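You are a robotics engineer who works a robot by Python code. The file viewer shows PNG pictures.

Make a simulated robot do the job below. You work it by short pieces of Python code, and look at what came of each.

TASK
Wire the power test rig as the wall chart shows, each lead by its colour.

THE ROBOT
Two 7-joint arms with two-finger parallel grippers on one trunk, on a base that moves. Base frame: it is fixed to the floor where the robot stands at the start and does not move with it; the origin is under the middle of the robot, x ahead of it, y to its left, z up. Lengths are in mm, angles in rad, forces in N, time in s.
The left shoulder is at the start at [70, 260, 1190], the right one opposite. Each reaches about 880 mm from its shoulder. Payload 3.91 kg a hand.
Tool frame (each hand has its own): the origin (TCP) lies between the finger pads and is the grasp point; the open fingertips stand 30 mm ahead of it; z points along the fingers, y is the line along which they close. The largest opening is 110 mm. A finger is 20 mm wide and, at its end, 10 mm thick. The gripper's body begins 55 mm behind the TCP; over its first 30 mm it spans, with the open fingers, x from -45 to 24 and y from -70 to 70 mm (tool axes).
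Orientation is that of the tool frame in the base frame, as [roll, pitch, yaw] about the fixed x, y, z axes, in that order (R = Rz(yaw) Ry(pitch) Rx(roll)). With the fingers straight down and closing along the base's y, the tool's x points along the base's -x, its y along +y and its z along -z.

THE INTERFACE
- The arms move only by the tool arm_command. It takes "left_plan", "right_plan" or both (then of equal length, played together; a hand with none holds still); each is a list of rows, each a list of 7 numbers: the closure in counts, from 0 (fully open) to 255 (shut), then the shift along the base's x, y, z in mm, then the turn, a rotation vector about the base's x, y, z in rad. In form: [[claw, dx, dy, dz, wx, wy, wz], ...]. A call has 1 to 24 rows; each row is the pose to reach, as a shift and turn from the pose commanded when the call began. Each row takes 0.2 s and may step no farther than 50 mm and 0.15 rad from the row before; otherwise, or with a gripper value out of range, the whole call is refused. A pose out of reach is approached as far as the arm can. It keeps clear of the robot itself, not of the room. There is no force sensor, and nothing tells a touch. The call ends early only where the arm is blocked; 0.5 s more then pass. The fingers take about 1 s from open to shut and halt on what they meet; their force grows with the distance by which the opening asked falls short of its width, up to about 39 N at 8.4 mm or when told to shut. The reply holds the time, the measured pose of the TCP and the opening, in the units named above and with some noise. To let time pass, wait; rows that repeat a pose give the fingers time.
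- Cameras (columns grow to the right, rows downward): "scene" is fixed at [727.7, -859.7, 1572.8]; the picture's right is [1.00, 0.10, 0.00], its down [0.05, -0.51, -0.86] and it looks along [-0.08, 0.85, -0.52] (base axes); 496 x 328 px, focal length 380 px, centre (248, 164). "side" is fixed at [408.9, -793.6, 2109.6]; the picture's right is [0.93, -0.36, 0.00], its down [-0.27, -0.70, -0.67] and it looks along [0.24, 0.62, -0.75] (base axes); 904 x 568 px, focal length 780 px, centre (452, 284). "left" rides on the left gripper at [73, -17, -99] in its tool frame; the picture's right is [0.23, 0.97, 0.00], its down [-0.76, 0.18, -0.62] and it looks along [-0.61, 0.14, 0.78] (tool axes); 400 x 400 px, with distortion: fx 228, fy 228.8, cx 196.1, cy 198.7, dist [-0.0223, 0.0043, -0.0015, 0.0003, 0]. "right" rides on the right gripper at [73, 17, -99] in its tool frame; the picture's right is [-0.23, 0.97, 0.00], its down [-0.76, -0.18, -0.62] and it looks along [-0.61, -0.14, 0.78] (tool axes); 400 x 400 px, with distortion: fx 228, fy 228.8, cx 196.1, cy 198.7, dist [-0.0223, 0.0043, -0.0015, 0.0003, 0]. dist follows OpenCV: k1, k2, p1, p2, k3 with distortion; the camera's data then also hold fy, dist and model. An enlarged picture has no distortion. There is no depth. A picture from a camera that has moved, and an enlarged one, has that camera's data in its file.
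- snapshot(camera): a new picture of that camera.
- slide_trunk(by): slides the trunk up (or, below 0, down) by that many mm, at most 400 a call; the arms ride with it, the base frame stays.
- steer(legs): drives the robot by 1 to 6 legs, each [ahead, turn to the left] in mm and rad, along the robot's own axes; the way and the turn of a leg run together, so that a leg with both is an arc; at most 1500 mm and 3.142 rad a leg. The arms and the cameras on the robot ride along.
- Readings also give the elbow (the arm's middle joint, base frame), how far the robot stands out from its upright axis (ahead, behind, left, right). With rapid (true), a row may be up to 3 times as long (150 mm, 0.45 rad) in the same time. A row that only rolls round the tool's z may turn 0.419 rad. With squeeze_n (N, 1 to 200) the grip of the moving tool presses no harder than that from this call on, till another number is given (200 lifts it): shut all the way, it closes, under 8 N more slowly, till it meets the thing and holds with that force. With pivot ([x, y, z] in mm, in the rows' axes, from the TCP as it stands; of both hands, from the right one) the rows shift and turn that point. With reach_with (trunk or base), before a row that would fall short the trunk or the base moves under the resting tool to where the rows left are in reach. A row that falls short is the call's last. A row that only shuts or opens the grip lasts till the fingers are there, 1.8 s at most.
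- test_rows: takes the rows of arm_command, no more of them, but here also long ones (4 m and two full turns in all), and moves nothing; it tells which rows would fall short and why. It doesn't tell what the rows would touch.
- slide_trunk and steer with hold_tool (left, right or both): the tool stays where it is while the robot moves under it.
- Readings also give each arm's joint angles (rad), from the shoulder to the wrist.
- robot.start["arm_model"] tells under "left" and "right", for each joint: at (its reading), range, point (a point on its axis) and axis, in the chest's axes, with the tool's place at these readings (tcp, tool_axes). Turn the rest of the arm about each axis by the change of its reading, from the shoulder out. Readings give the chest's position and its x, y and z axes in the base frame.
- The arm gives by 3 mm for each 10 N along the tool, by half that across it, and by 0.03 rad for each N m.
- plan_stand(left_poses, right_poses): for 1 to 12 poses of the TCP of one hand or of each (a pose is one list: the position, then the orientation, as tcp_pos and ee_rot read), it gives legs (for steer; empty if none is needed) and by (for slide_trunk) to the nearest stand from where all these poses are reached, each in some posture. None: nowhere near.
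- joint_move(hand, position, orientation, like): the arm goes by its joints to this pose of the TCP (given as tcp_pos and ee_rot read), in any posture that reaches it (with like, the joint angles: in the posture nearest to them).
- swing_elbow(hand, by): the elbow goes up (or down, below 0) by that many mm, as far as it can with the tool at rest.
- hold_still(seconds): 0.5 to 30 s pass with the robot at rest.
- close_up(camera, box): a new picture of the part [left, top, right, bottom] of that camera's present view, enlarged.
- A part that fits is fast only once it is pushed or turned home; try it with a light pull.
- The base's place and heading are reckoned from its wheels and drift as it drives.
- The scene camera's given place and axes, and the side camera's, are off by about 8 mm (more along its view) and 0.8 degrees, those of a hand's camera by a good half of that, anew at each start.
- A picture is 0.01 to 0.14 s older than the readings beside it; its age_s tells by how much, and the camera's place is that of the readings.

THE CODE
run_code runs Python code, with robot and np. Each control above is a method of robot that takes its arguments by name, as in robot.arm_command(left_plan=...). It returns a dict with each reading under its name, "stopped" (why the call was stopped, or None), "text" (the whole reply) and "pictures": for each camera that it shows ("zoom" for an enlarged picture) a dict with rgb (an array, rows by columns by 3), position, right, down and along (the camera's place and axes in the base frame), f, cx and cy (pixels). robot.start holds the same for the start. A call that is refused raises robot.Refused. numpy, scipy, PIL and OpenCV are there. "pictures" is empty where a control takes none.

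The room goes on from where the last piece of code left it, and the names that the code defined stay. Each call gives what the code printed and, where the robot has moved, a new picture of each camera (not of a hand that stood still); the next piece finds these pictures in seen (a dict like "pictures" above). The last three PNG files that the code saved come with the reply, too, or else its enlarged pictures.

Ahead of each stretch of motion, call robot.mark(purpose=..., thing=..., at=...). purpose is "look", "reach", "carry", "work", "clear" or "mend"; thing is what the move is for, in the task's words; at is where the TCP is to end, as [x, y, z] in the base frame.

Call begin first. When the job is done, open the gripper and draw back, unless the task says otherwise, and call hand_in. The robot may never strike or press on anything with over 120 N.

Request:
begin()

```text
The code runs in /workdir/runs/start0.
t: 0.0
left_tcp_pos: [552.2, 319.8, 1154.1]
left_ee_rot: [3.141, 0.001, 3.142]
left_gripper_width: 110.2
left_joint angles: [2.32, 0.524, -2.168, 1.501, -1.459, 0.641, 2.388]
left_elbow: [328.2, 427.8, 1409.7]
right_tcp_pos: [392.9, -486.5, 1163.1]
right_ee_rot: [-3.14, 0.0, 3.141]
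right_gripper_width: 109.8
right_joint angles: [-0.159, 2.374, 0.188, 1.951, -1.182, 0.709, 2.243]
right_elbow: [141.4, -520.9, 1459.7]
trunk travel left (down, up): [-700.0, 240.0]
robot x, y, heading: [-2.3, 5.0, 0.001]
stands out: [607.0, 284.0, 511.0, 600.0]
chest position: [-0.9, -0.6, 1190.3]
chest axes: [[1.0, 0.0, -0.0001], [0.0, 1.0, 0.0001], [0.0001, -0.0001, 1.0]]
at 0 s; pictures: scene, right, left, side
```

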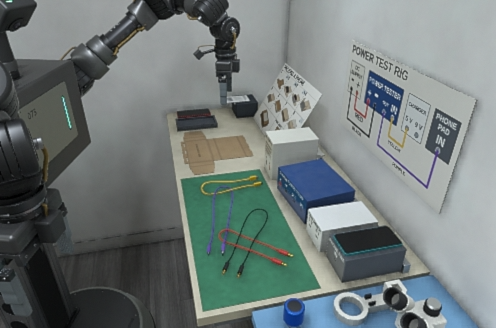

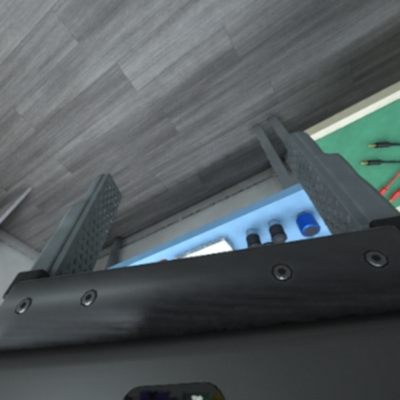

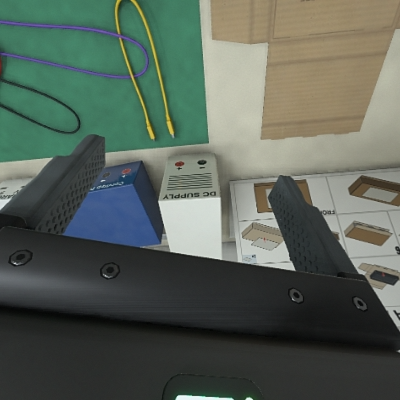

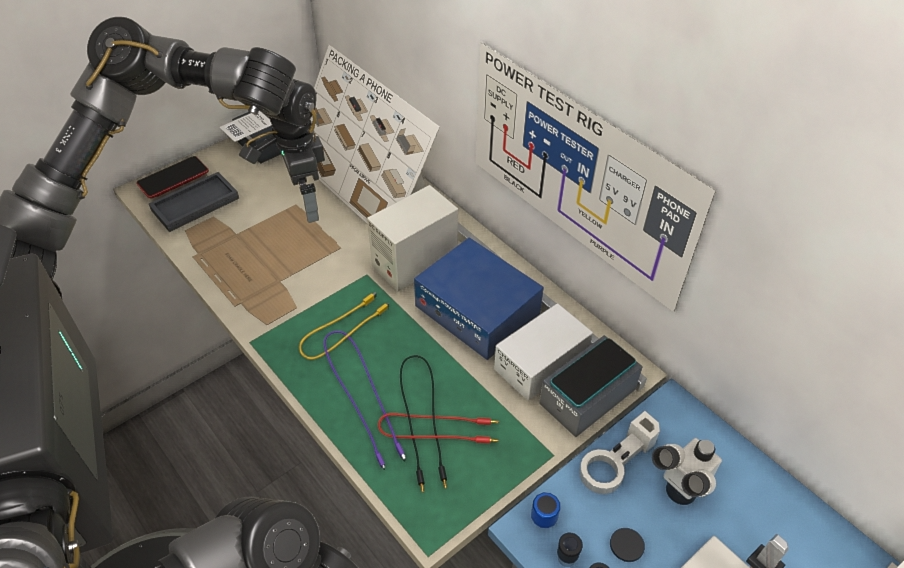

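```python
from PIL import Image
import json
def save(pic,name,scale=1):
    im=Image.fromarray(np.array(pic['rgb']).astype(np.uint8))
    if scale!=1: im=im.resize((int(im.width*scale),int(im.height*scale)),Image.LANCZOS)
    im.save(name)
print(robot.start.keys())
print(robot.start['text'])
print(robot.start['arm_model'])
for k,p in robot.start['pictures'].items():
    print(k,{a:b for a,b in p.items() if a!='rgb'})
z1=robot.close_up(camera='side',box=[470,30,730,320])
save(z1['pictures']['zoom'],'z1.png')
print({a:b for a,b in z1['pictures']['zoom'].items() if a!='rgb'}, z1['pictures']['zoom']['rgb'].shape)
z2=robot.close_up(camera='side',box=[360,200,510,350])
save(z2['pictures']['zoom'],'z2.png')
z3=robot.close_up(camera='side',box=[470,300,620,450])
save(z3['pictures']['zoom'],'z3.png')
```

```text
dict_keys(['stopped', 'text', 't', 'left_tcp_pos', 'left_ee_rot', 'left_gripper_width', 'left_joint angles', 'left_elbow', 'right_tcp_pos', 'right_ee_rot', 'right_gripper_width', 'right_joint angles', 'right_elbow', 'trunk travel left (down, up)', 'robot x, y, heading', 'stands out', 'chest position', 'chest axes', 'pictures', 'arm_model'])
t: 0.0
left_tcp_pos: [552.2, 319.8, 1154.1]
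left_ee_rot: [3.141, 0.001, 3.142]
left_gripper_width: 110.2
left_joint angles: [2.32, 0.524, -2.168, 1.501, -1.459, 0.641, 2.388]
left_elbow: [328.2, 427.8, 1409.7]
right_tcp_pos: [392.9, -486.5, 1163.1]
right_ee_rot: [-3.14, 0.0, 3.141]
right_gripper_width: 109.8
right_joint angles: [-0.159, 2.374, 0.188, 1.951, -1.182, 0.709, 2.243]
right_elbow: [141.4, -520.9, 1459.7]
trunk travel left (down, up): [-700.0, 240.0]
robot x, y, heading: [-2.3, 5.0, 0.001]
stands out: [607.0, 284.0, 511.0, 600.0]
chest position: [-0.9, -0.6, 1190.3]
chest axes: [[1.0, 0.0, -0.0001], [0.0, 1.0, 0.0001], [0.0001, -0.0001, 1.0]]
{'left': {'at': [2.31919, 0.52377, -2.1677, 1.50063, -1.45997, 0.63984, 2.38778], 'range': [[-1.15192, 2.96706], [-0.40143, 2.56563], [-2.56563, 2.56563], [0.03491, 2.51327], [-1.46608, 1.46608], [-2.00713, 2.00713], [-3.00197, 3.00197]], 'point': [[69.8, 187.9, 0.1], [69.8, 260.2, 0.1], [141.8, 317.0, 67.0], [331.2, 427.3, 219.0], [518.3, 286.6, 217.0], [552.1, 318.3, 154.8], [552.1, 318.3, 99.8]], 'axis': [[0.0, -1.0, 0.0001], [-0.6806, 0.0001, 0.7327], [-0.6345, -0.5001, -0.5893], [0.357, 0.4866, -0.7973], [-0.5848, -0.5491, -0.597], [-0.6844, 0.7291, -0.0002], [-0.0001, 0.0002, 1.0]], 'slides': [False, False, False, False, False, False, False], 'tcp': [552.1, 318.3, -35.2], 'tool_axes': [[-1.0, 0.0, -0.0001], [0.0, 1.0, -0.0002], [0.0001, -0.0002, -1.0]]}, 'right': {'at': [-0.15813, 2.37382, 0.1885, 1.95058, -1.18246, 0.70791, 2.24205], 'range': [[-1.15192, 2.96706], [-0.40143, 2.56563], [-2.56563, 2.56563], [0.03491, 2.51327], [-1.46608, 1.46608], [-2.00713, 2.00713], [-3.00197, 3.00197]], 'point': [[69.8, -187.7, 0.1], [69.8, -260.1, 0.1], [82.7, -338.9, 80.8], [143.4, -518.7, 268.2], [361.8, -448.3, 221.6], [393.1, -487.8, 162.8], [393.1, -487.8, 107.8]], 'axis':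 [[0.0, -1.0, 0.0001], [-0.9876, 0.0, 0.1572], [0.1131, -0.6944, 0.7106], [-0.0778, 0.7068, 0.7031], [0.4722, -0.595, 0.6504], [0.7832, 0.6218, 0.0002], [0.0002, 0.0, -1.0]], 'slides': [False, False, False, False, False, False, False], 'tcp': [393.2, -487.8, -27.2], 'tool_axes': [[-1.0, 0.0001, -0.0002], [0.0001, 1.0, 0.0], [0.0002, 0.0, -1.0]]}}
scene {'position': array([ 727.7, -859.7, 1572.8]), 'right': array([0.9951, 0.0985, 0.    ]), 'down': array([ 0.0508, -0.5135, -0.8566]), 'along': array([-0.0843,  0.8524, -0.516 ]), 'f': 380.2, 'cx': 248.0, 'cy': 164.0, 'age_s': 0.11}
right {'position': array([ 320.4, -470.5, 1261.7]), 'right': array([ 2.271e-01,  9.738e-01, -2.000e-04]), 'down': array([ 0.7611, -0.1774,  0.6238]), 'along': array([ 0.6074, -0.1418, -0.7815]), 'f': 228.0, 'cx': 196.1, 'cy': 198.7, 'fy': 228.8, 'dist': array([-0.0223,  0.0043, -0.0015,  0.0003,  0.    ]), 'model': 'radial', 'age_s': 0.099}
left {'position': array([ 479.8,  300.7, 1253.3]), 'right': array([-0.2268,  0.974 , -0.0013]), 'down': array([0.7615, 0.1781, 0.6233]), 'along': array([ 0.6072,  0.1403, -0.782 ]), 'f': 228.0, 'cx': 196.1, 'cy': 198.7, 'fy': 228.8, 'dist': array([-0.0223,  0.0043, -0.0015,  0.0003,  0.    ]), 'model': 'radial', 'age_s': 0.114}
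side {'position': array([ 408.9, -793.6, 2109.6]), 'right': array([ 0.9331, -0.3595,  0.    ]), 'down': array([-0.2682, -0.696 , -0.666 ]), 'along': array([ 0.2395,  0.6215, -0.7459]), 'f': 780.3, 'cx': 452.0, 'cy': 284.0, 'age_s': 0.112}
{'position': array([ 408.9, -793.6, 2109.6]), 'right': array([ 0.9331, -0.3595,  0.    ]), 'down': array([-0.2682, -0.696 , -0.666 ]), 'along': array([ 0.2395,  0.6215, -0.7459]), 'f': 1528.3, 'cx': 162.1, 'cy': 497.5, 'age_s': 0.112} (568, 904, 3)
at 0 s; pictures: z1.png, z2.png, z3.png
```

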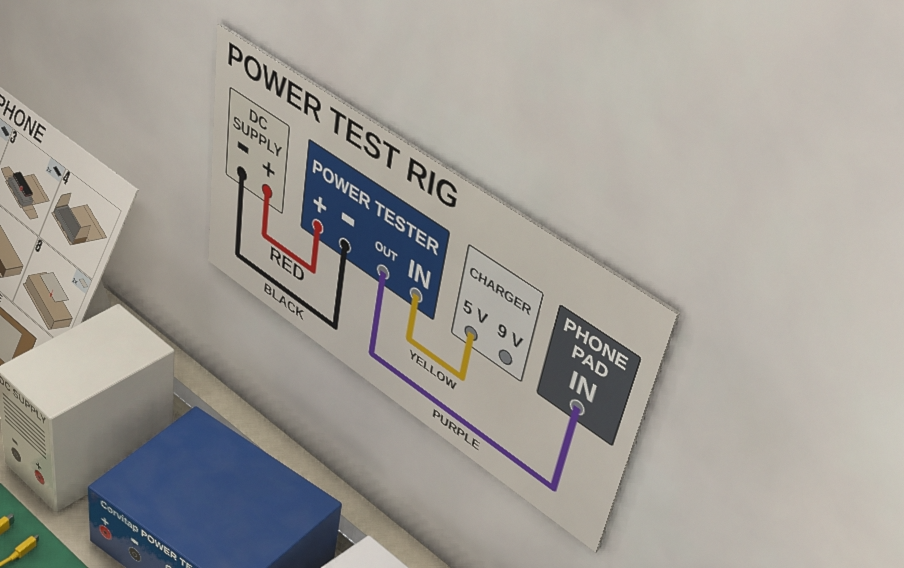

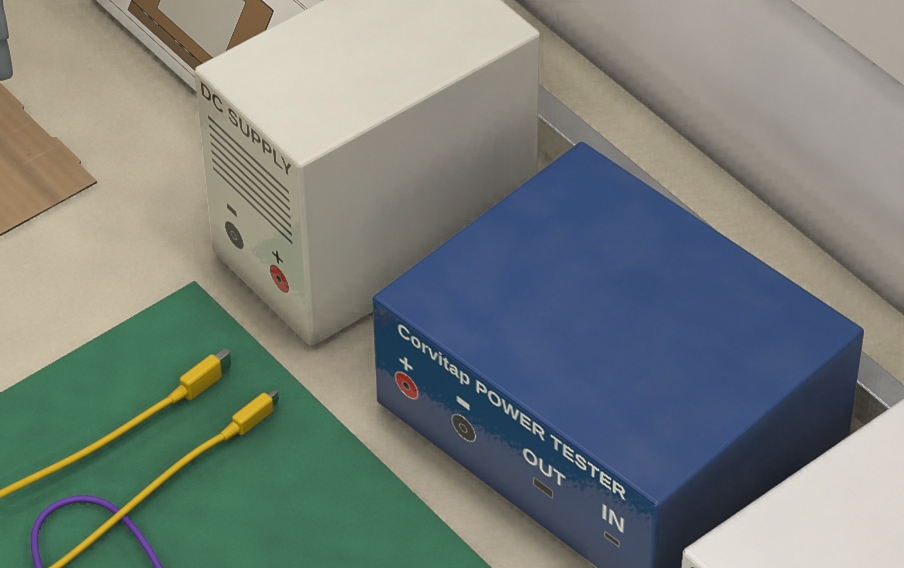

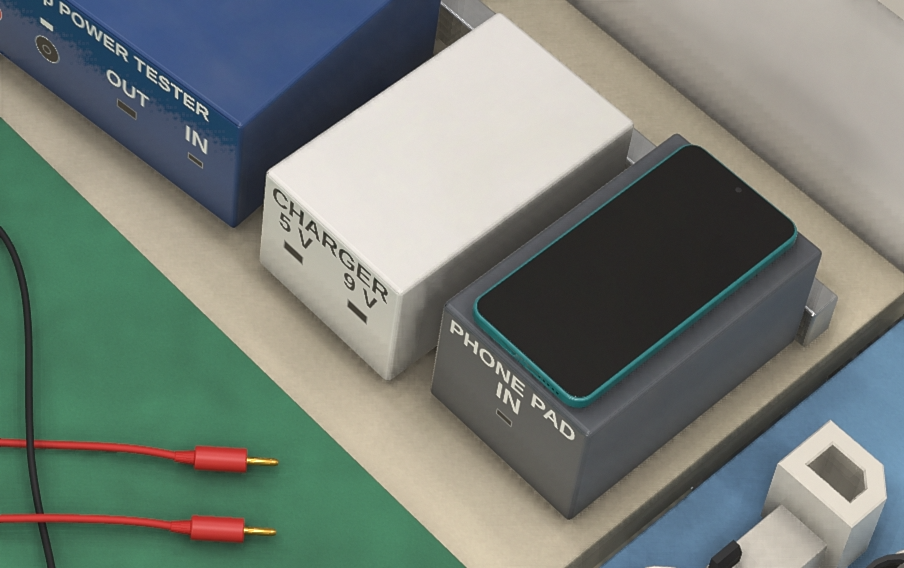

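```python
Z={}
def zoom(cam,box,name):
    z=robot.close_up(camera=cam,box=[float(b) for b in box])['pictures']['zoom']
    Z[name]=z
    save(z,name+'.png')
    return z
zoom('side',[345,280,405,325],'s_yel')
zoom('side',[360,425,460,500],'s_pur')
zoom('side',[280,280,560,510],'s_all')
```

```text
at 0 s; pictures: s_yel.png, s_pur.png, s_all.png
```

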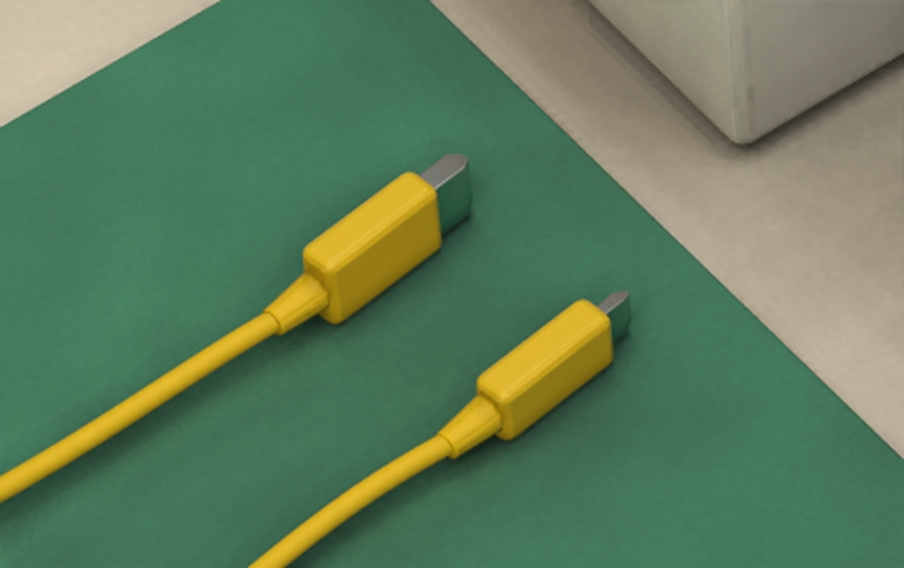

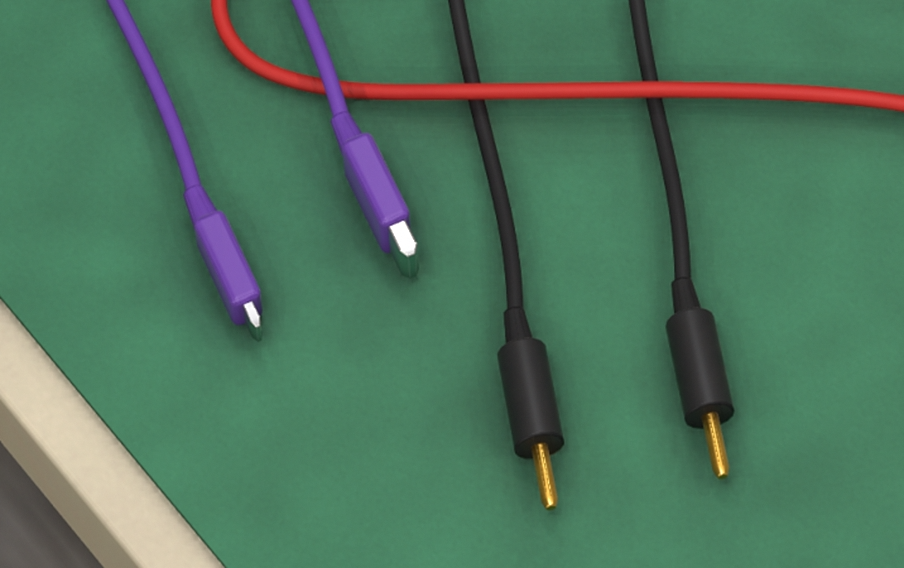

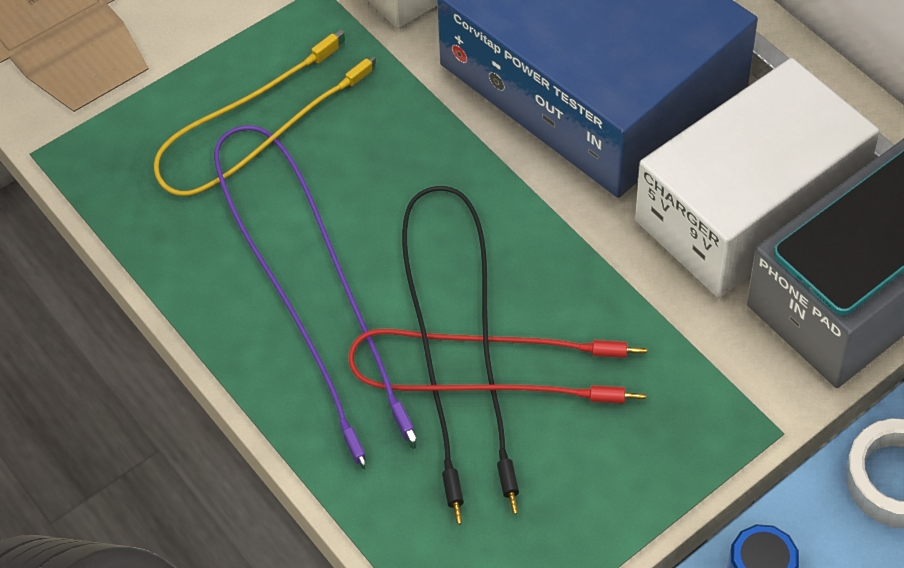

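```python
zoom('scene',[180,165,330,300],'c_all')
zoom('left',[110,90,210,190],'l_yel')
zoom('left',[70,140,230,250],'l_dev')
```

```text
at 0 s; pictures: c_all.png, l_yel.png, l_dev.png
```

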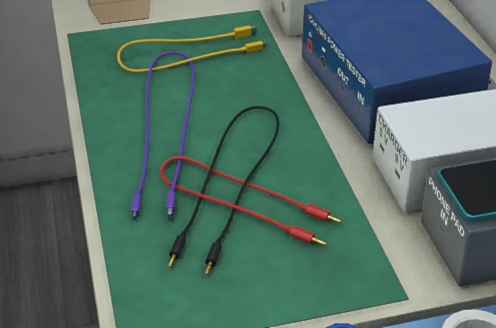

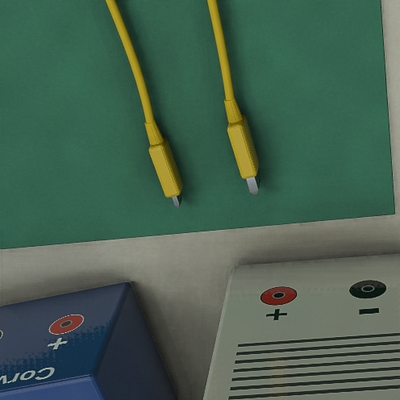

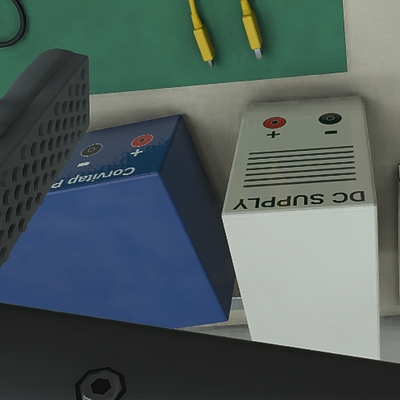

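```python
zoom('side',[410,280,500,350],'s_tester')
zoom('side',[490,340,600,420],'s_chg')
zoom('side',[355,230,430,300],'s_dc')
for k in Z: print(k,Z[k]['f'],Z[k]['cx'],Z[k]['cy'])
```

```text
s_yel 9848.9 1423.9 50.5
s_pur 5909.3 770.1 -1067.8
s_all 1927.0 531.0 9.9
c_all 923.6 231.0 -2.4
l_yel 906.8 344.6 433.7
l_dev 565.9 315.6 208.8
s_tester 6331.4 427.7 32.5
s_chg 5540.0 -208.3 -397.6
s_dc 6331.4 934.8 438.2
at 0 s; pictures: s_tester.png, s_chg.png, s_dc.png
```

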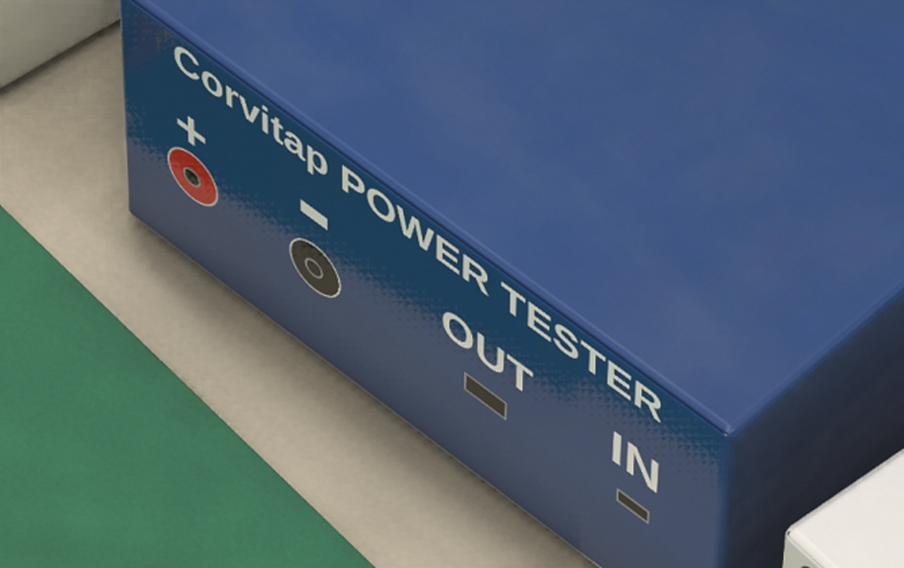

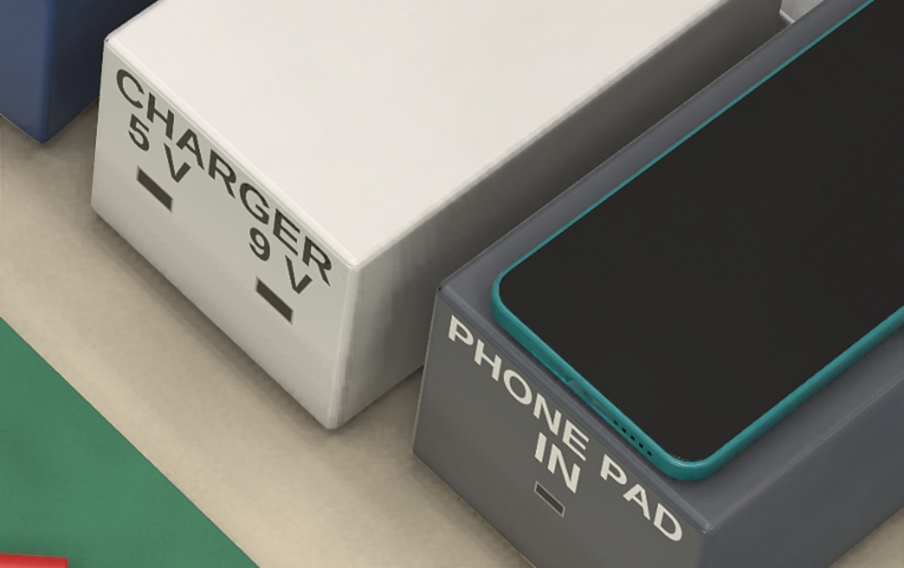

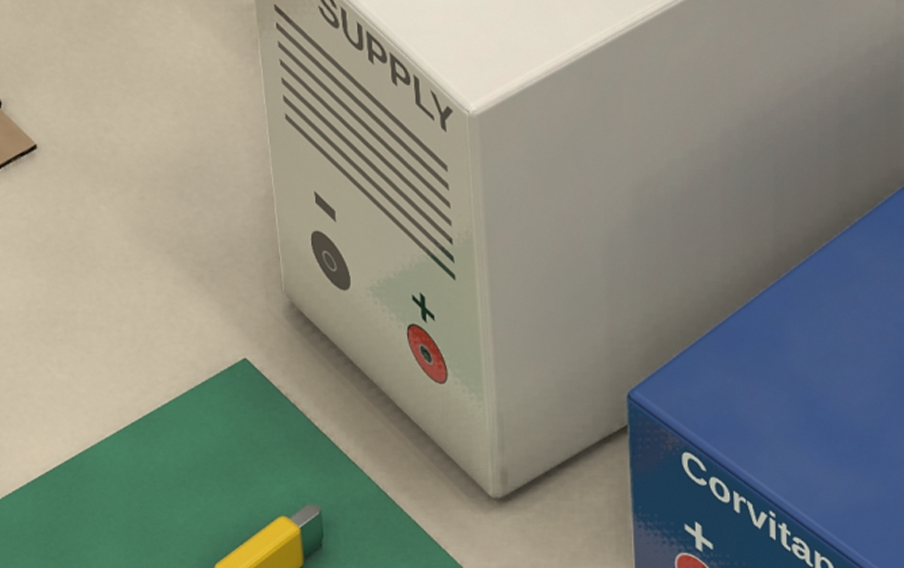

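```python
zoom('scene',[260,145,335,215],'c_dev1')
zoom('scene',[290,205,370,285],'c_dev2')
zoom('scene',[200,225,300,285],'c_plugs')
```

```text
at 0 s; pictures: c_dev1.png, c_dev2.png, c_plugs.png
```

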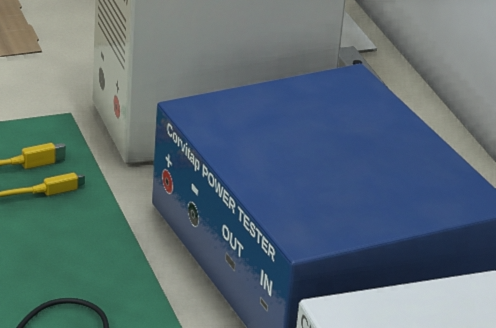

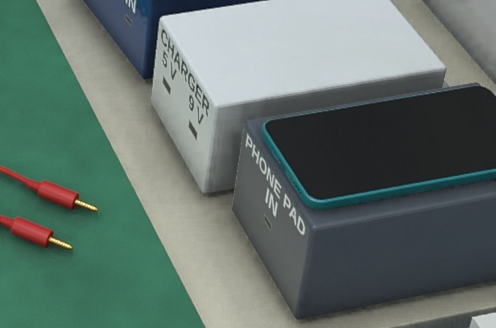

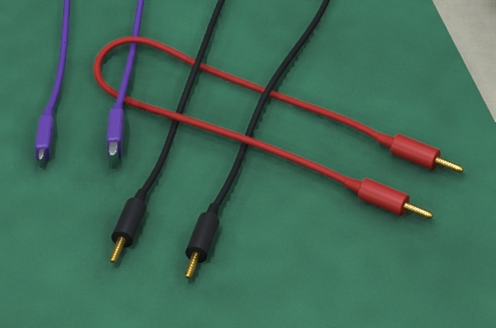

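```python
zoom('left',[85,145,155,215],'l_test')
zoom('left',[160,135,230,205],'l_dc')
zoom('right',[300,90,400,210],'r_plugs')
```

```text
at 0 s; pictures: l_test.png, l_dc.png, r_plugs.png
```

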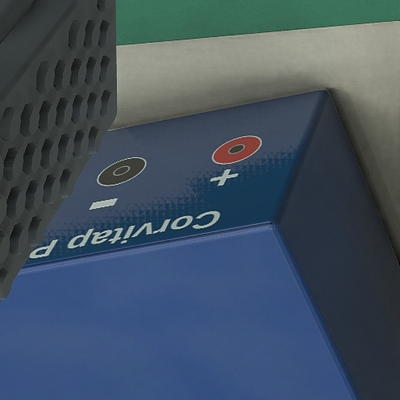

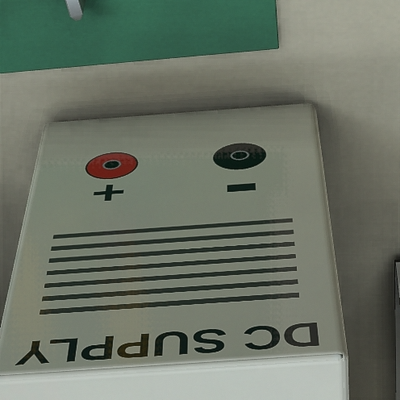

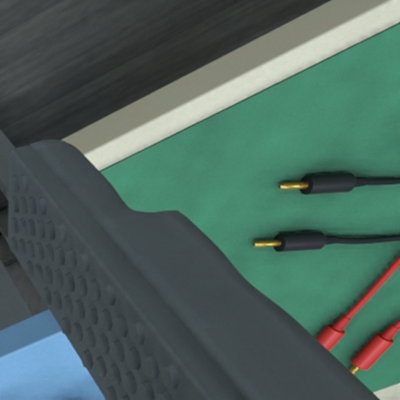

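```python
import cv2
from scipy.spatial.transform import Rotation as Rot
from scipy.optimize import least_squares
np.set_printoptions(precision=2,suppress=True,linewidth=150)
def camR(p):
    R=np.array([p['right'],p['down'],p['along']],float).T
    U,_,Vt=np.linalg.svd(R); return U@Vt
def norm_xy(p,u,v):
    if 'dist' in p and p.get('dist') is not None:
        K=np.array([[p['f'],0,p['cx']],[0,p.get('fy',p['f']),p['cy']],[0,0,1]])
        return cv2.undistortPoints(np.array([[[u,v]]],float),K,np.array(p['dist']))[0,0]
    return np.array([(u-p['cx'])/p['f'],(v-p['cy'])/p.get('fy',p['f'])])
def ray(p,u,v):
    x=norm_xy(p,u,v); d=camR(p)@np.array([x[0],x[1],1]); return np.array(p['position'],float),d/np.linalg.norm(d)
def tri(rays):
    A=np.zeros((3,3));b=np.zeros(3)
    for o,d in rays:
        M=np.eye(3)-np.outer(d,d);A+=M;b+=M@o
    P=np.linalg.solve(A,b)
    return P,[float(np.linalg.norm(np.cross(P-o,d))) for o,d in rays]
obs={
 'dc-':[('s_dc',330,260),('c_dev1',101.5,78.5),('l_dc',239.5,155.5)],
 'dc+':[('s_dc',426.5,353.5),('c_dev1',116.5,105.5),('l_dc',111.5,164.5)],
 't+':[('s_tester',192,176),('c_dev1',167,181),('l_test',236,149.5)],
 't-':[('s_tester',315,267),('c_dev1',193,214),('l_test',121.5,171.5)],
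 'tout':[('s_tester',485.5,395.5),('c_dev1',230,262)],
 'tin':[('s_tester',632.5,506),('c_dev1',264,304.5)],
 'c5':[('s_chg',154.5,189),('c_dev2',167,87)],
 'c9':[('s_chg',274.5,299.5),('c_dev2',193,130)],
 'pin':[('s_chg',549.5,499),('c_dev2',268.5,223.5)],
 'matFL':[('s_dc',245.5,358.5),('c_dev1',71.5,113),('l_dc',278.5,48)],
 'bk1tip':[('s_pur',551,506),('c_plugs',114,260),('r_plugs',280,185.5)],
 'bk2tip':[('s_pur',724,475),('c_plugs',188.5,276),('r_plugs',254,243)],
 'rd1tip':[('s_all',646,351),('c_plugs',462,170)],
 'rd2tip':[('s_all',645,397),('c_plugs',431,215.5)],
 'matFR':[('s_all',784,433),('c_all',408,299.5)],
 'matNL':[('s_all',30,154),('c_all',67.5,34)],
 'ttopL':[('s_dc',630,397),('c_dev1',158,103),('l_test',274,223)],
 'dctopR':[('s_dc',473,111),('l_dc',-5,376)],
}
del obs['dctopR']
for k,o in obs.items():
    P,e=tri([ray(Z[n],u,v) for n,u,v in o]); print(k,P,np.array(e))
```

```text
dc- [682.05 359.86 859.93] [ 5.94 11.88 10.42]
dc+ [695.63 318.15 860.42] [ 5.32 11.14  9.93]
t+ [736.71 217.5  860.12] [ 4.77 10.57  9.53]
t- [755.81 178.05 859.71] [ 4.48 10.29  9.32]
tout [780.63 138.7  841.44] [4.65 4.65]
tin [802.47  92.43 841.93] [4.17 4.17]
c5 [828.12  18.86 840.7 ] [3.86 3.86]
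c9 [843.39 -28.83 843.67] [3.5 3.5]
pin [ 886.18 -113.29  843.26] [2.85 2.85]
matFL [658.4  369.35 819.94] [ 6.45 11.66 10.85]
bk1tip [ 596.19 -174.25  829.58] [4.19 6.03 4.26]
bk2tip [ 636.14 -181.49  829.92] [3.76 6.   3.99]
rd1tip [778.74 -78.2  810.33] [2.9 2.9]
rd2tip [ 761.56 -116.36  812.35] [2.65 2.65]
matFR [ 848.96 -179.33  805.58] [3.08 3.08]
matNL [366.62 294.2  798.31] [5.47 5.47]
ttopL [727.31 241.04 911.14] [ 4.22 10.45  9.17]
at 0 s; pictures: none, as the robot has not moved
```

```python
CAM={}
for k in Z: CAM[k]={'s':'side','c':'scene','l':'left','r':'right'}[k[0]]
POSE={k:'p0' for k in Z}
cams=['side','scene','left','right']
off={c:np.zeros(6) for c in cams}
def corrected(name,o=None):
    p=Z[name]; o=off[CAM[name]] if o is None else o
    R=camR(p); return np.array(p['position'],float)+R@o[:3], R@Rot.from_rotvec(o[3:]).as_matrix()
def proj(name,P,o=None):
    c,R=corrected(name,o); p=Z[name]
    q=(np.atleast_2d(P)-c)@R; x=q[:,:2]/q[:,2:]
    if p.get('dist') is not None:
        k1,k2,p1,p2,k3=p['dist']; r2=(x**2).sum(1); s=1+k1*r2+k2*r2**2
        x=np.stack([x[:,0]*s+2*p1*x[:,0]*x[:,1]+p2*(r2+2*x[:,0]**2), x[:,1]*s+p1*(r2+2*x[:,1]**2)+2*p2*x[:,0]*x[:,1]],1)
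    uv=np.stack([x[:,0]*p['f']+p['cx'],x[:,1]*p.get('fy',p['f'])+p['cy']],1)
    return uv[0] if np.ndim(P)==1 else uv
def cray(name,u,v):
    c,R=corrected(name); x=norm_xy(Z[name],u,v); d=R@np.array([x[0],x[1],1]); return c,d/np.linalg.norm(d)
def onz(name,u,v,z):
    o,d=cray(name,u,v); return o+d*(z-o[2])/d[2]
PT={}
def BA(verbose=True):
    keys=list(obs)
    x0=np.concatenate([off[c] for c in cams]+[tri([cray(n,u,v) for n,u,v in obs[k]])[0] for k in keys])
    def res(x):
        r=[]
        O={c:x[6*i:6*i+6] for i,c in enumerate(cams)}
        P={k:x[24+3*i:27+3*i] for i,k in enumerate(keys)}
        for c in cams:
            s=np.array([5,5,10,.008,.008,.008]) if c in('side','scene') else np.array([2.7,2.7,5,.0045,.0045,.0045])
            r+=list(O[c]/s)
        for k in keys:
            for n,u,v in obs[k]:
                r+=list((proj(n,P[k],O[CAM[n]])-[u,v])/1.0)
        m=[P[k][2] for k in keys if k.startswith('mat')]
        r+=[(a-np.mean(m))/0.3 for a in m]
        for a,b in [('dc-','dc+'),('t+','t-'),('t+','tout'),('tout','tin'),('c5','c9')]:
            r.append((P[a][2]-P[b][2])/0.5)
        for k in ['bk1tip','bk2tip','rd1tip','rd2tip']:
            r.append((P[k][2]-np.mean(m)-7)/2)
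        return np.array(r)
    s=least_squares(res,x0,x_scale='jac')
    for i,c in enumerate(cams): off[c]=s.x[6*i:6*i+6]
    for i,k in enumerate(keys): PT[k]=s.x[24+3*i:27+3*i]
    if verbose:
        for c in cams: print(c,off[c][:3],np.degrees(off[c][3:]))
        for k in keys: print(k,PT[k],[np.round(proj(n,PT[k])-[u,v],1).tolist() for n,u,v in obs[k]])
    return s
s=BA()
```

```text
side [ 1.42 -0.8   8.29] [-0.03  0.33 -0.09]
scene [-0.17 -1.91 -5.57] [0.32 0.65 0.09]
left [ 0.66 -1.37 -0.65] [ 0.11  0.12 -0.06]
right [-0.51  0.89  1.07] [-0.07 -0.06  0.05]
dc- [691.24 362.6  859.26] [[-0.0, -0.1], [0.1, -0.3], [-0.2, -0.1]]
dc+ [704.8  320.61 859.36] [[-0.2, -0.0], [0.1, 0.7], [0.0, 0.2]]
t+ [745.5  219.11 859.68] [[0.1, 0.3], [0.1, -0.0], [0.3, -0.1]]
t- [764.43 179.33 859.62] [[-0.1, 0.2], [0.1, -0.4], [-0.0, 0.1]]
tout [789.71 125.   859.51] [[-0.0, 0.2], [0.3, -0.7]]
tin [810.9   79.74 859.42] [[0.1, 0.1], [-0.2, -0.5]]
c5 [835.95   7.78 857.51] [[0.1, 0.2], [-0.0, -0.7]]
c9 [851.51 -37.47 857.61] [[-0.2, -0.1], [0.3, 0.5]]
pin [ 893.26 -120.82  856.79] [[0.1, -0.1], [-0.3, 0.2]]
matFL [667.22 371.77 819.85] [[0.3, -0.1], [-0.2, -0.1], [0.1, -0.2]]
bk1tip [ 604.65 -170.65  826.9 ] [[0.2, -0.2], [-0.5, 0.3], [0.1, -0.2]]
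bk2tip [ 645.07 -177.92  827.09] [[-0.3, -0.0], [0.3, 0.1], [-0.2, 0.3]]
rd1tip [787.02 -87.17 826.28] [[0.4, -0.2], [-0.3, -0.0]]
rd2tip [ 769.95 -123.95  827.12] [[0.1, -0.3], [-0.2, 0.2]]
matFR [ 856.26 -186.04  819.83] [[-0.2, 0.4], [0.5, -0.5]]
matNL [383.94 275.95 819.83] [[0.0, 0.1], [0.0, -0.2]]
ttopL [736.42 242.6  910.32] [[-0.3, -0.4], [0.4, 1.0], [-0.2, 0.0]]
at 0 s; pictures: none, as the robot has not moved
```

```python
from PIL import ImageDraw
def topmap(name,z=822,xr=(330,1000),yr=(-300,450),s=1.4,out='map.png',extra=None):
    # picture up = +x, picture left = +y
    H=int((xr[1]-xr[0])*s);W=int((yr[1]-yr[0])*s)
    X=xr[1]-np.arange(H)/s;Y=yr[1]-np.arange(W)/s
    G=np.stack([np.repeat(X,W),np.tile(Y,H),np.full(H*W,z)],1)
    uv=proj(name,G).astype(np.float32)
    im=cv2.remap(np.array(Z[name]['rgb']).astype(np.uint8),uv[:,0].reshape(H,W),uv[:,1].reshape(H,W),cv2.INTER_CUBIC)
    im=Image.fromarray(im);d=ImageDraw.Draw(im,'RGBA')
    for x in range(int(np.ceil(xr[0]/50))*50,int(xr[1]),50):
        d.line([(0,(xr[1]-x)*s),(W,(xr[1]-x)*s)],fill=(255,255,255,50));d.text((2,(xr[1]-x)*s),str(x),fill=(255,255,0,255))
    for y in range(int(np.ceil(yr[0]/50))*50,int(yr[1]),50):
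        d.line([((yr[1]-y)*s,0),((yr[1]-y)*s,H)],fill=(255,255,255,50));d.text(((yr[1]-y)*s,2),str(y),fill=(255,255,0,255))
    for k in ['dc-','dc+','t+','t-','tout','tin','c5','pin']:
        P=PT[k];px,py=(yr[1]-P[1])*s,(xr[1]-P[0])*s
        d.ellipse([px-3,py-3,px+3,py+3],fill=(255,0,255,255));d.text((px+4,py-10),k,fill=(255,0,255,255))
    im.save(out)
def zm(cam,box,name,store=True):
    z=robot.close_up(camera=cam,box=[float(b) for b in box])['pictures']['zoom']
    Z[name]=z;CAM[name]=cam;POSE[name]=CURPOSE
    if store: save(z,name+'.png')
    return z
CURPOSE='p0'
zm('side',[240,240,620,568],'s_wide',False)
topmap('s_wide')
zm('side',[215,80,365,230],'s_grip')
zm('scene',[185,25,265,115],'c_grip')
```

```text
at 0 s; pictures: map.png, s_grip.png, c_grip.png
```

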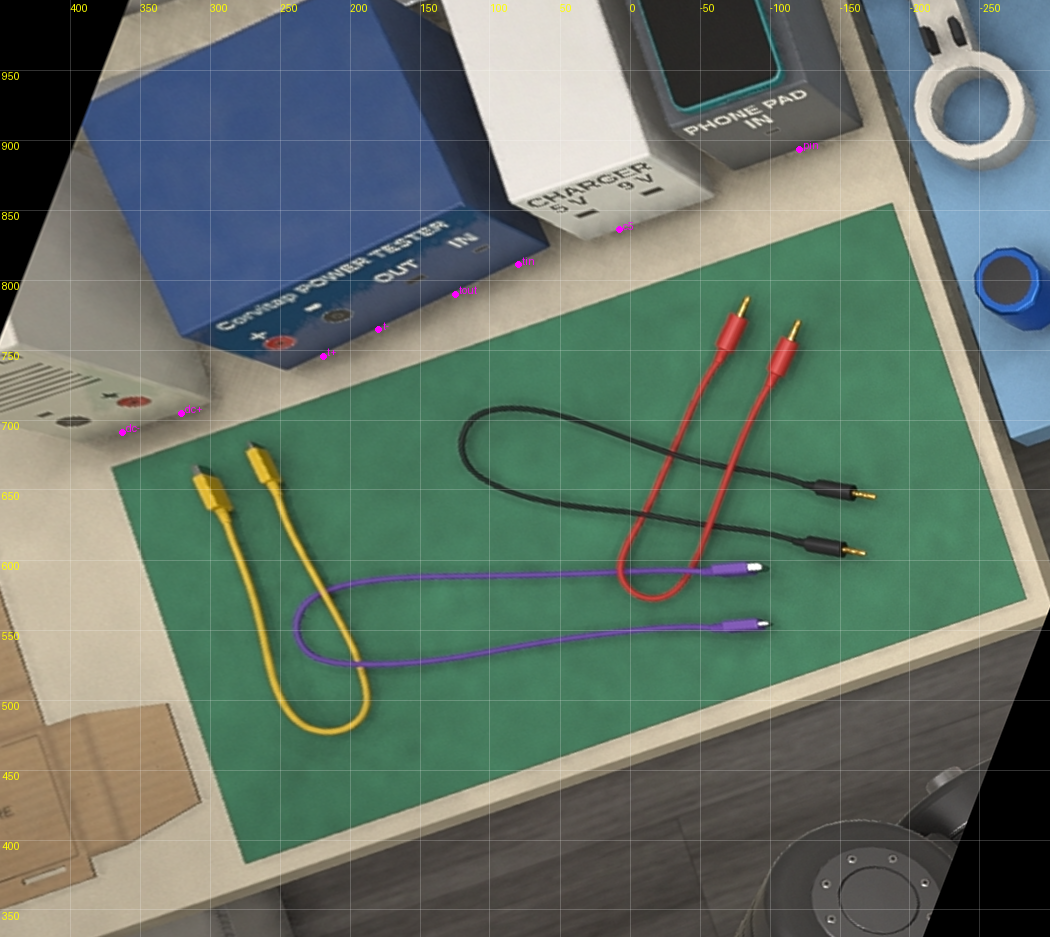

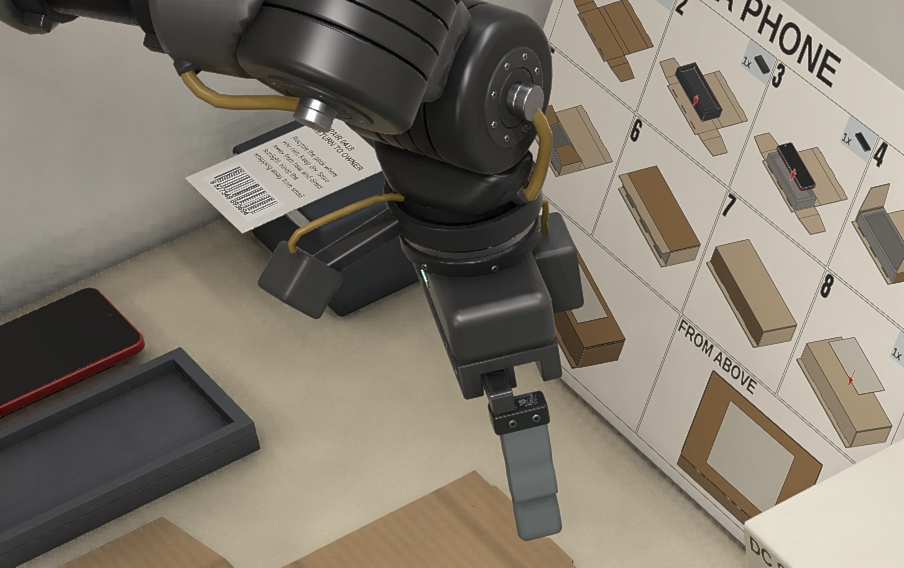

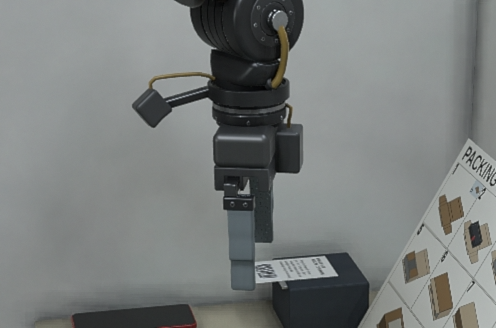

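```python
rs=[robot.snapshot(camera='left') for i in range(6)]
print(rs[0].keys()); print(rs[0]['text'])
for r in rs:
    p=r['pictures']['left']; print(r.get('left_tcp_pos'),r.get('left_ee_rot'),p['position'],p['along'].tolist())
zm('side',[0,230,540,568],'s_base')
zm('scene',[0,120,320,328],'c_base')
zm('right',[100,60,400,300],'r_base')
```

```text
dict_keys(['stopped', 'text', 'taken', 'pictures'])
taken
None None [ 479.8  300.7 1253.3] [0.6072, 0.1403, -0.782]
None None [ 479.8  300.7 1253.3] [0.6072, 0.1403, -0.782]
None None [ 479.8  300.7 1253.3] [0.6072, 0.1403, -0.782]
None None [ 479.8  300.7 1253.3] [0.6072, 0.1403, -0.782]
None None [ 479.8  300.7 1253.3] [0.6072, 0.1403, -0.782]
None None [ 479.8  300.7 1253.3] [0.6072, 0.1403, -0.782]
at 0 s; pictures: s_base.png, c_base.png, r_base.png
```

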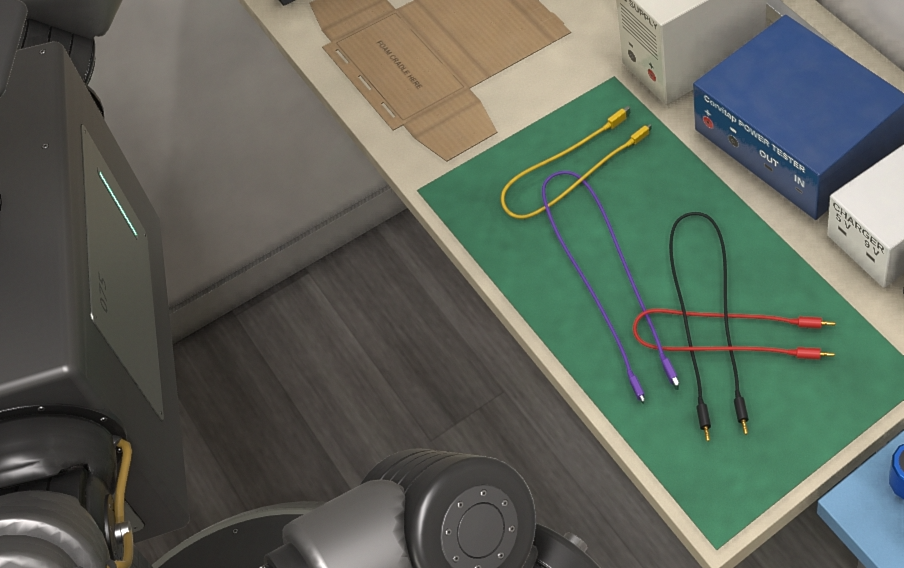

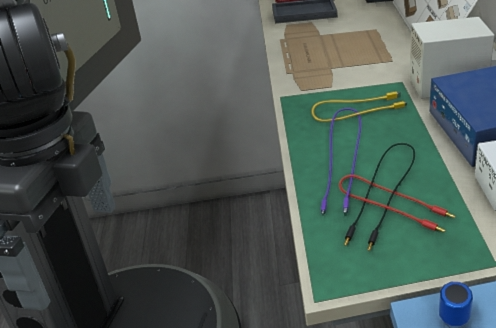

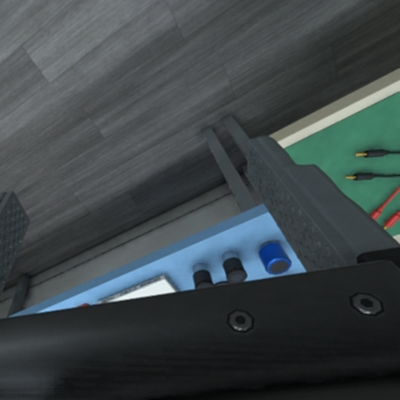

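```python
AM=robot.start['arm_model']
def fk(q,hand='left'):
    m=AM[hand];T=np.eye(4);pts=[];axs=[]
    for i in range(7):
        a=np.array(m['axis'][i]);a=a/np.linalg.norm(a);p=np.array(m['point'][i])
        pts.append(T[:3,:3]@p+T[:3,3]);axs.append(T[:3,:3]@a)
        R=Rot.from_rotvec(a*(q[i]-m['at'][i])).as_matrix()
        Ti=np.eye(4);Ti[:3,:3]=R;Ti[:3,3]=p-R@p;T=T@Ti
    return T[:3,:3]@np.array(m['tcp'])+T[:3,3],T[:3,:3]@np.array(m['tool_axes']).T,np.array(pts),np.array(axs)
R0=np.diag([-1.,1,-1])
def Rz(a): return Rot.from_euler('z',a).as_matrix()
def toolR(yaw,tilt,roll=0):
    return Rot.from_euler('ZXY',[np.radians(yaw),np.radians(roll),-np.radians(tilt)]).as_matrix()@R0
def ik(P,R,q0,hand='left'):
    rg=np.array(AM[hand]['range']);mid=rg.mean(1);half=(rg[:,1]-rg[:,0])/2
    def res(q):
        p,r,_,_=fk(q,hand)
        return np.concatenate([(p-P),300*Rot.from_matrix(r@R.T).as_rotvec(),2*((q-mid)/half)**5])
    s=least_squares(res,np.clip(q0,rg[:,0]+1e-3,rg[:,1]-1e-3),bounds=(rg[:,0],rg[:,1]),max_nfev=60)
    q=s.x;return q,np.linalg.norm(s.fun[:6]),np.min(np.minimum(q-rg[:,0],rg[:,1]-q)),fk(q,hand)[2][3]
def dirv(yaw): return np.array([np.cos(np.radians(yaw)),np.sin(np.radians(yaw)),0])
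tasks=[('yC',(663,260,823),28,15),('tin',PT['tin']-15*dirv(25),25,15),('yA',(643,296,824),25,15),('c5',PT['c5']-15*dirv(19),19,15),
('rd2',(743,-113,826),-22,30),('dc+',PT['dc+']-15*dirv(18),18,30),('rd1',(760,-75,826),-22,20),('t+',PT['t+']-15*dirv(25),25,20),
('bk1',(609,-141,826),-99,30),('dc-',PT['dc-']-15*dirv(18),18,30),('bk2',(650,-148,826),-99,20),('t-',PT['t-']-15*dirv(25),25,20),
('pA',(594,-72,824),-88,15),('tout',PT['tout']-15*dirv(25),25,15),('pC',(553,-78,823),-88,15),('pin',PT['pin']-15*dirv(19),19,15)]
def evalstand(x,y,h,zc=1190):
    print('stand',x,y,h,zc,'edge dist',round(437-(x*.947+y*.321)))
    q=np.array(AM['left']['at']);B=Rz(np.radians(h))
    for n,P,yaw,tilt in tasks:
        R=toolR(yaw,tilt);T=np.array(P)-25*R[:,2]
        q,e,m,el=ik(B.T@(T-[x,y,zc]),B.T@R,q)
        print('  ',n,round(e,1),round(m,2),q,B@el+[x,y,zc])
evalstand(180,-48,-30)
evalstand(230,-250,19)
```

```text
stand 180 -48 -30 1190 edge dist 282
   yC 20.3 0.0 [-1.15  2.57 -0.78  2.47  0.65 -0.7   3.  ] [ 732.15  192.98 1294.3 ]
   tin 146.3 0.0 [-0.97  2.57 -0.43  2.34  0.42 -0.65  3.  ] [ 715.02  194.14 1341.21]
   yA 0.1 0.0 [-0.84  2.28 -0.69  2.44  0.13 -0.68  3.  ] [ 683.58  308.46 1326.54]
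   c5 116.6 0.0 [-1.15  2.28  0.75  1.75 -0.94  0.03  3.  ] [ 723.07  254.16 1276.22]
   rd2 73.1 0.0 [-1.15  2.57  0.58  2.2  -0.58 -0.58  3.  ] [ 734.07  154.26 1299.12]
   dc+ 2.7 0.0 [-1.15  1.25  0.95  2.49 -1.46 -0.77  3.  ] [ 485.62  500.04 1134.85]
   rd1 0.6 0.0 [ 1.38  0.7  -1.62  2.02 -1.43 -0.55  3.  ] [ 743.5   182.25 1130.97]
   t+ 66.8 0.0 [ 2.3   1.62 -2.57  2.25 -1.23 -0.5   3.  ] [ 574.49  462.09 1170.1 ]
   bk1 0.0 0.27 [ 1.27  0.78 -1.64  2.24 -0.93 -0.41  1.61] [ 732.89  215.46 1103.21]
   dc- 0.0 0.1 [-0.23  2.08 -1.17  2.41  0.21 -0.79  2.46] [ 584.96  417.05 1341.05]
   bk2 0.0 0.43 [ 1.48  0.66 -1.8   2.09 -1.   -0.26  1.7 ] [ 747.95  163.11 1153.8 ]
   t- 79.1 0.0 [ 0.34  1.35 -0.42  2.14 -1.47 -0.5   3.  ] [ 604.75  430.   1108.63]
   pA 0.0 0.11 [ 1.56  0.66 -1.99  2.41 -1.06 -0.47  2.18] [ 749.28  165.33 1175.57]
   tout 84.5 0.0 [ 1.01  1.23 -1.08  1.92 -1.47 -0.36  3.  ] [ 663.25  374.17 1120.81]
   pC 0.1 0.02 [ 1.61  0.49 -2.11  2.49 -1.02 -0.58  2.39] [ 748.24  103.49 1188.38]
   pin 32.0 0.0 [ 1.47  0.37 -1.57  1.   -1.47 -0.28  3.  ] [ 738.55   55.82 1154.86]
stand 230 -250 19 1190 edge dist 299
   yC 0.0 0.32 [ 1.55  0.77 -1.86  1.7  -1.15 -0.28  2.63] [ 407.92  343.26 1176.08]
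   tin 0.0 0.2 [ 1.62  0.2  -1.85  1.32 -1.23 -0.14  2.81] [ 553.05  183.97 1198.5 ]
   yA 0.0 0.35 [ 1.55  0.87 -1.85  1.7  -1.12 -0.26  2.47] [ 373.84  361.58 1175.52]
   c5 0.0 0.24 [ 1.6   0.03 -1.84  1.18 -1.23 -0.11  2.73] [ 575.98  124.43 1191.97]
   rd2 0.0 0.43 [ 1.39  0.17 -1.71  1.75 -1.04 -0.58  2.28] [ 551.83  170.83 1118.85]
   dc+ 0.0 0.46 [ 1.42  0.96 -1.6   1.72 -1.01 -0.45  2.19] [ 342.24  373.12 1152.07]
   rd1 0.0 0.41 [ 1.51  0.14 -1.8   1.58 -1.06 -0.29  2.25] [ 561.45  162.45 1159.9 ]
   t+ 0.0 0.3 [ 1.61  0.6  -1.84  1.62 -1.16 -0.29  2.67] [ 460.43  305.23 1195.3 ]
   bk1 0.0 0.52 [ 1.41  0.29 -1.75  1.86 -0.94  0.05  1.04] [ 532.2   211.   1125.08]
   dc- 0.0 0.49 [ 1.38  1.03 -1.56  1.66 -0.97 -0.39  2.06] [ 315.83  381.49 1149.33]
   bk2 0.0 0.47 [ 1.53  0.11 -1.84  1.7  -1.    0.08  1.1 ] [ 565.26  153.73 1164.59]
   t- 0.0 0.26 [ 1.61  0.5  -1.84  1.59 -1.19 -0.29  2.75] [ 489.14  277.48 1195.44]
   pA 0.0 0.44 [ 1.56  0.3  -1.89  2.02 -1.02 -0.1   1.37] [ 533.63  218.92 1175.99]
   tout 0.0 0.22 [ 1.63  0.32 -1.87  1.42 -1.21 -0.15  2.78] [ 529.79  225.1  1202.2 ]
   pC 0.0 0.35 [ 1.55  0.31 -1.91  2.17 -1.03 -0.19  1.48] [ 532.36  220.63 1172.04]
   pin 0.0 0.01 [ 1.16 -0.39 -0.48  0.53 -1.02 -1.4   1.6 ] [ 571.48  -23.45 1077.61]
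at 0 s; pictures: none, as the robot has not moved
```

```python
import time
def evalq(x,y,h,zc=1190):
    B=Rz(np.radians(h));out=[]
    for n,P,yaw,tilt in tasks:
        R=toolR(yaw,tilt);T=np.array(P)-25*R[:,2]
        q,e,m,el=ik(B.T@(T-[x,y,zc]),B.T@R,np.array([1.55,0.4,-1.8,1.6,-1.1,-0.25,2.5 if yaw>-50 else 1.2]))
        out.append(m if e<0.5 else -e/100)
    return np.array(out)
t0=time.time()
print([t[0] for t in tasks])
for h in (-10,0,10,19):
  for v in (-200,-280,-360):
    for d in (250,):
      u=437-d;x,y=u*.947-v*.321,u*.321+v*.947
      for zc in (1190,1290):
        o=evalq(x,y,h,zc);print(h,v,d,zc,round(x),round(y),round(o.min(),2),o)
print(time.time()-t0)
```

```text
['yC', 'tin', 'yA', 'c5', 'rd2', 'dc+', 'rd1', 't+', 'bk1', 'dc-', 'bk2', 't-', 'pA', 'tout', 'pC', 'pin']
-10 -200 250 1190 241 -129 -0.72 [-0.29 -0.72 -0.03 -0.58 -0.12  0.13  0.06 -0.46  0.26  0.19  0.42 -0.6   0.1  -0.66  0.   -0.24]
-10 -200 250 1290 241 -129 -0.36 [ 0.03 -0.36  0.29 -0.22  0.28  0.34  0.33 -0.12  0.49  0.38  0.49 -0.24  0.33 -0.31  0.25  0.02]
-10 -280 250 1190 267 -205 -0.55 [ 0.12 -0.55  0.25 -0.52 -0.14  0.24  0.1  -0.1   0.1   0.32  0.22 -0.28 -0.1  -0.42 -0.36 -0.44]
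-10 -280 250 1290 267 -205 -0.21 [ 0.39 -0.21  0.45 -0.18  0.36  0.42  0.38  0.17  0.34  0.5   0.44  0.    0.19 -0.1   0.11 -0.08]
-10 -360 250 1190 293 -281 -0.59 [ 0.34 -0.28  0.4  -0.34  0.02  0.4   0.16  0.26  0.    0.5   0.07  0.09 -0.33 -0.09 -0.59 -0.49]
-10 -360 250 1290 293 -281 -0.14 [ 0.52  0.    0.58 -0.03  0.3   0.56  0.39  0.46  0.25  0.67  0.31  0.34  0.12  0.12  0.04 -0.14]
0 -200 250 1190 241 -129 -0.51 [-0.28 -0.51 -0.05 -0.32  0.07  0.19  0.23 -0.38  0.42  0.27  0.48 -0.49  0.26 -0.49  0.15  0.02]
0 -200 250 1290 241 -129 -0.16 [ 0.02 -0.16  0.24  0.    0.34  0.43  0.35 -0.05  0.56  0.46  0.48 -0.14  0.43 -0.15  0.38  0.22]
0 -280 250 1190 267 -205 -0.4 [ 0.07 -0.4   0.28 -0.32  0.06  0.31  0.25 -0.07  0.24  0.38  0.38 -0.22  0.08 -0.31 -0.02 -0.13]
0 -280 250 1290 267 -205 -0.07 [ 0.34 -0.07  0.49  0.    0.4   0.49  0.39  0.16  0.47  0.55  0.48  0.03  0.32  0.    0.22  0.08]
0 -360 250 1190 293 -281 -0.31 [ 0.31 -0.18  0.45 -0.2   0.19  0.44  0.31  0.23  0.12  0.54  0.22  0.07 -0.02 -0.04 -0.31 -0.24]
0 -360 250 1290 293 -281 0.0 [0.53 0.03 0.64 0.02 0.43 0.61 0.44 0.43 0.36 0.69 0.44 0.32 0.22 0.14 0.13 0.  ]
10 -200 250 1190 241 -129 -0.29 [-0.18 -0.23  0.    0.    0.3   0.22  0.33 -0.22  0.53  0.37  0.41 -0.29  0.42 -0.24  0.3  -0.1 ]
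10 -200 250 1290 241 -129 0.0 [0.09 0.   0.26 0.16 0.4  0.45 0.37 0.02 0.53 0.55 0.41 0.   0.43 0.   0.42 0.  ]
10 -280 250 1190 267 -205 -0.17 [ 0.09 -0.17  0.29 -0.05  0.29  0.41  0.36  0.    0.4   0.47  0.48 -0.08  0.24 -0.12  0.11  0.07]
10 -280 250 1290 267 -205 0.02 [0.35 0.02 0.42 0.11 0.44 0.6  0.4  0.23 0.54 0.65 0.48 0.12 0.44 0.06 0.35 0.14]
10 -360 250 1190 293 -281 -0.01 [ 0.31 -0.01  0.34  0.    0.35  0.51  0.39  0.25  0.27  0.57  0.38  0.12  0.12  0.02  0.    0.  ]
10 -360 250 1290 293 -281 0.13 [0.45 0.13 0.51 0.15 0.51 0.7  0.44 0.39 0.5  0.78 0.48 0.34 0.35 0.22 0.24 0.19]
19 -200 250 1190 241 -129 -0.6 [-0.03  0.    0.07  0.12  0.26  0.31  0.26 -0.01  0.4   0.38  0.23 -0.06  0.38  0.    0.36 -0.6 ]
19 -200 250 1290 241 -129 -0.55 [ 0.19  0.18  0.32  0.17  0.32  0.44  0.28  0.16  0.4   0.52  0.23  0.12  0.4   0.15  0.4  -0.55]
19 -280 250 1190 267 -205 -0.07 [ 0.15  0.    0.32  0.06  0.36  0.42  0.37  0.09  0.52  0.46  0.44  0.02  0.38  0.    0.25 -0.07]
19 -280 250 1290 267 -205 0.01 [0.34 0.18 0.4  0.22 0.47 0.57 0.41 0.31 0.52 0.66 0.43 0.25 0.44 0.2  0.42 0.01]
19 -360 250 1190 293 -281 0.06 [0.33 0.06 0.35 0.09 0.41 0.49 0.4  0.31 0.41 0.52 0.47 0.2  0.26 0.13 0.12 0.16]
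19 -360 250 1290 293 -281 0.2 [0.42 0.26 0.47 0.26 0.52 0.7  0.45 0.38 0.52 0.76 0.47 0.34 0.44 0.29 0.36 0.2 ]
33.10525298118591
at 0 s; pictures: none, as the robot has not moved
```

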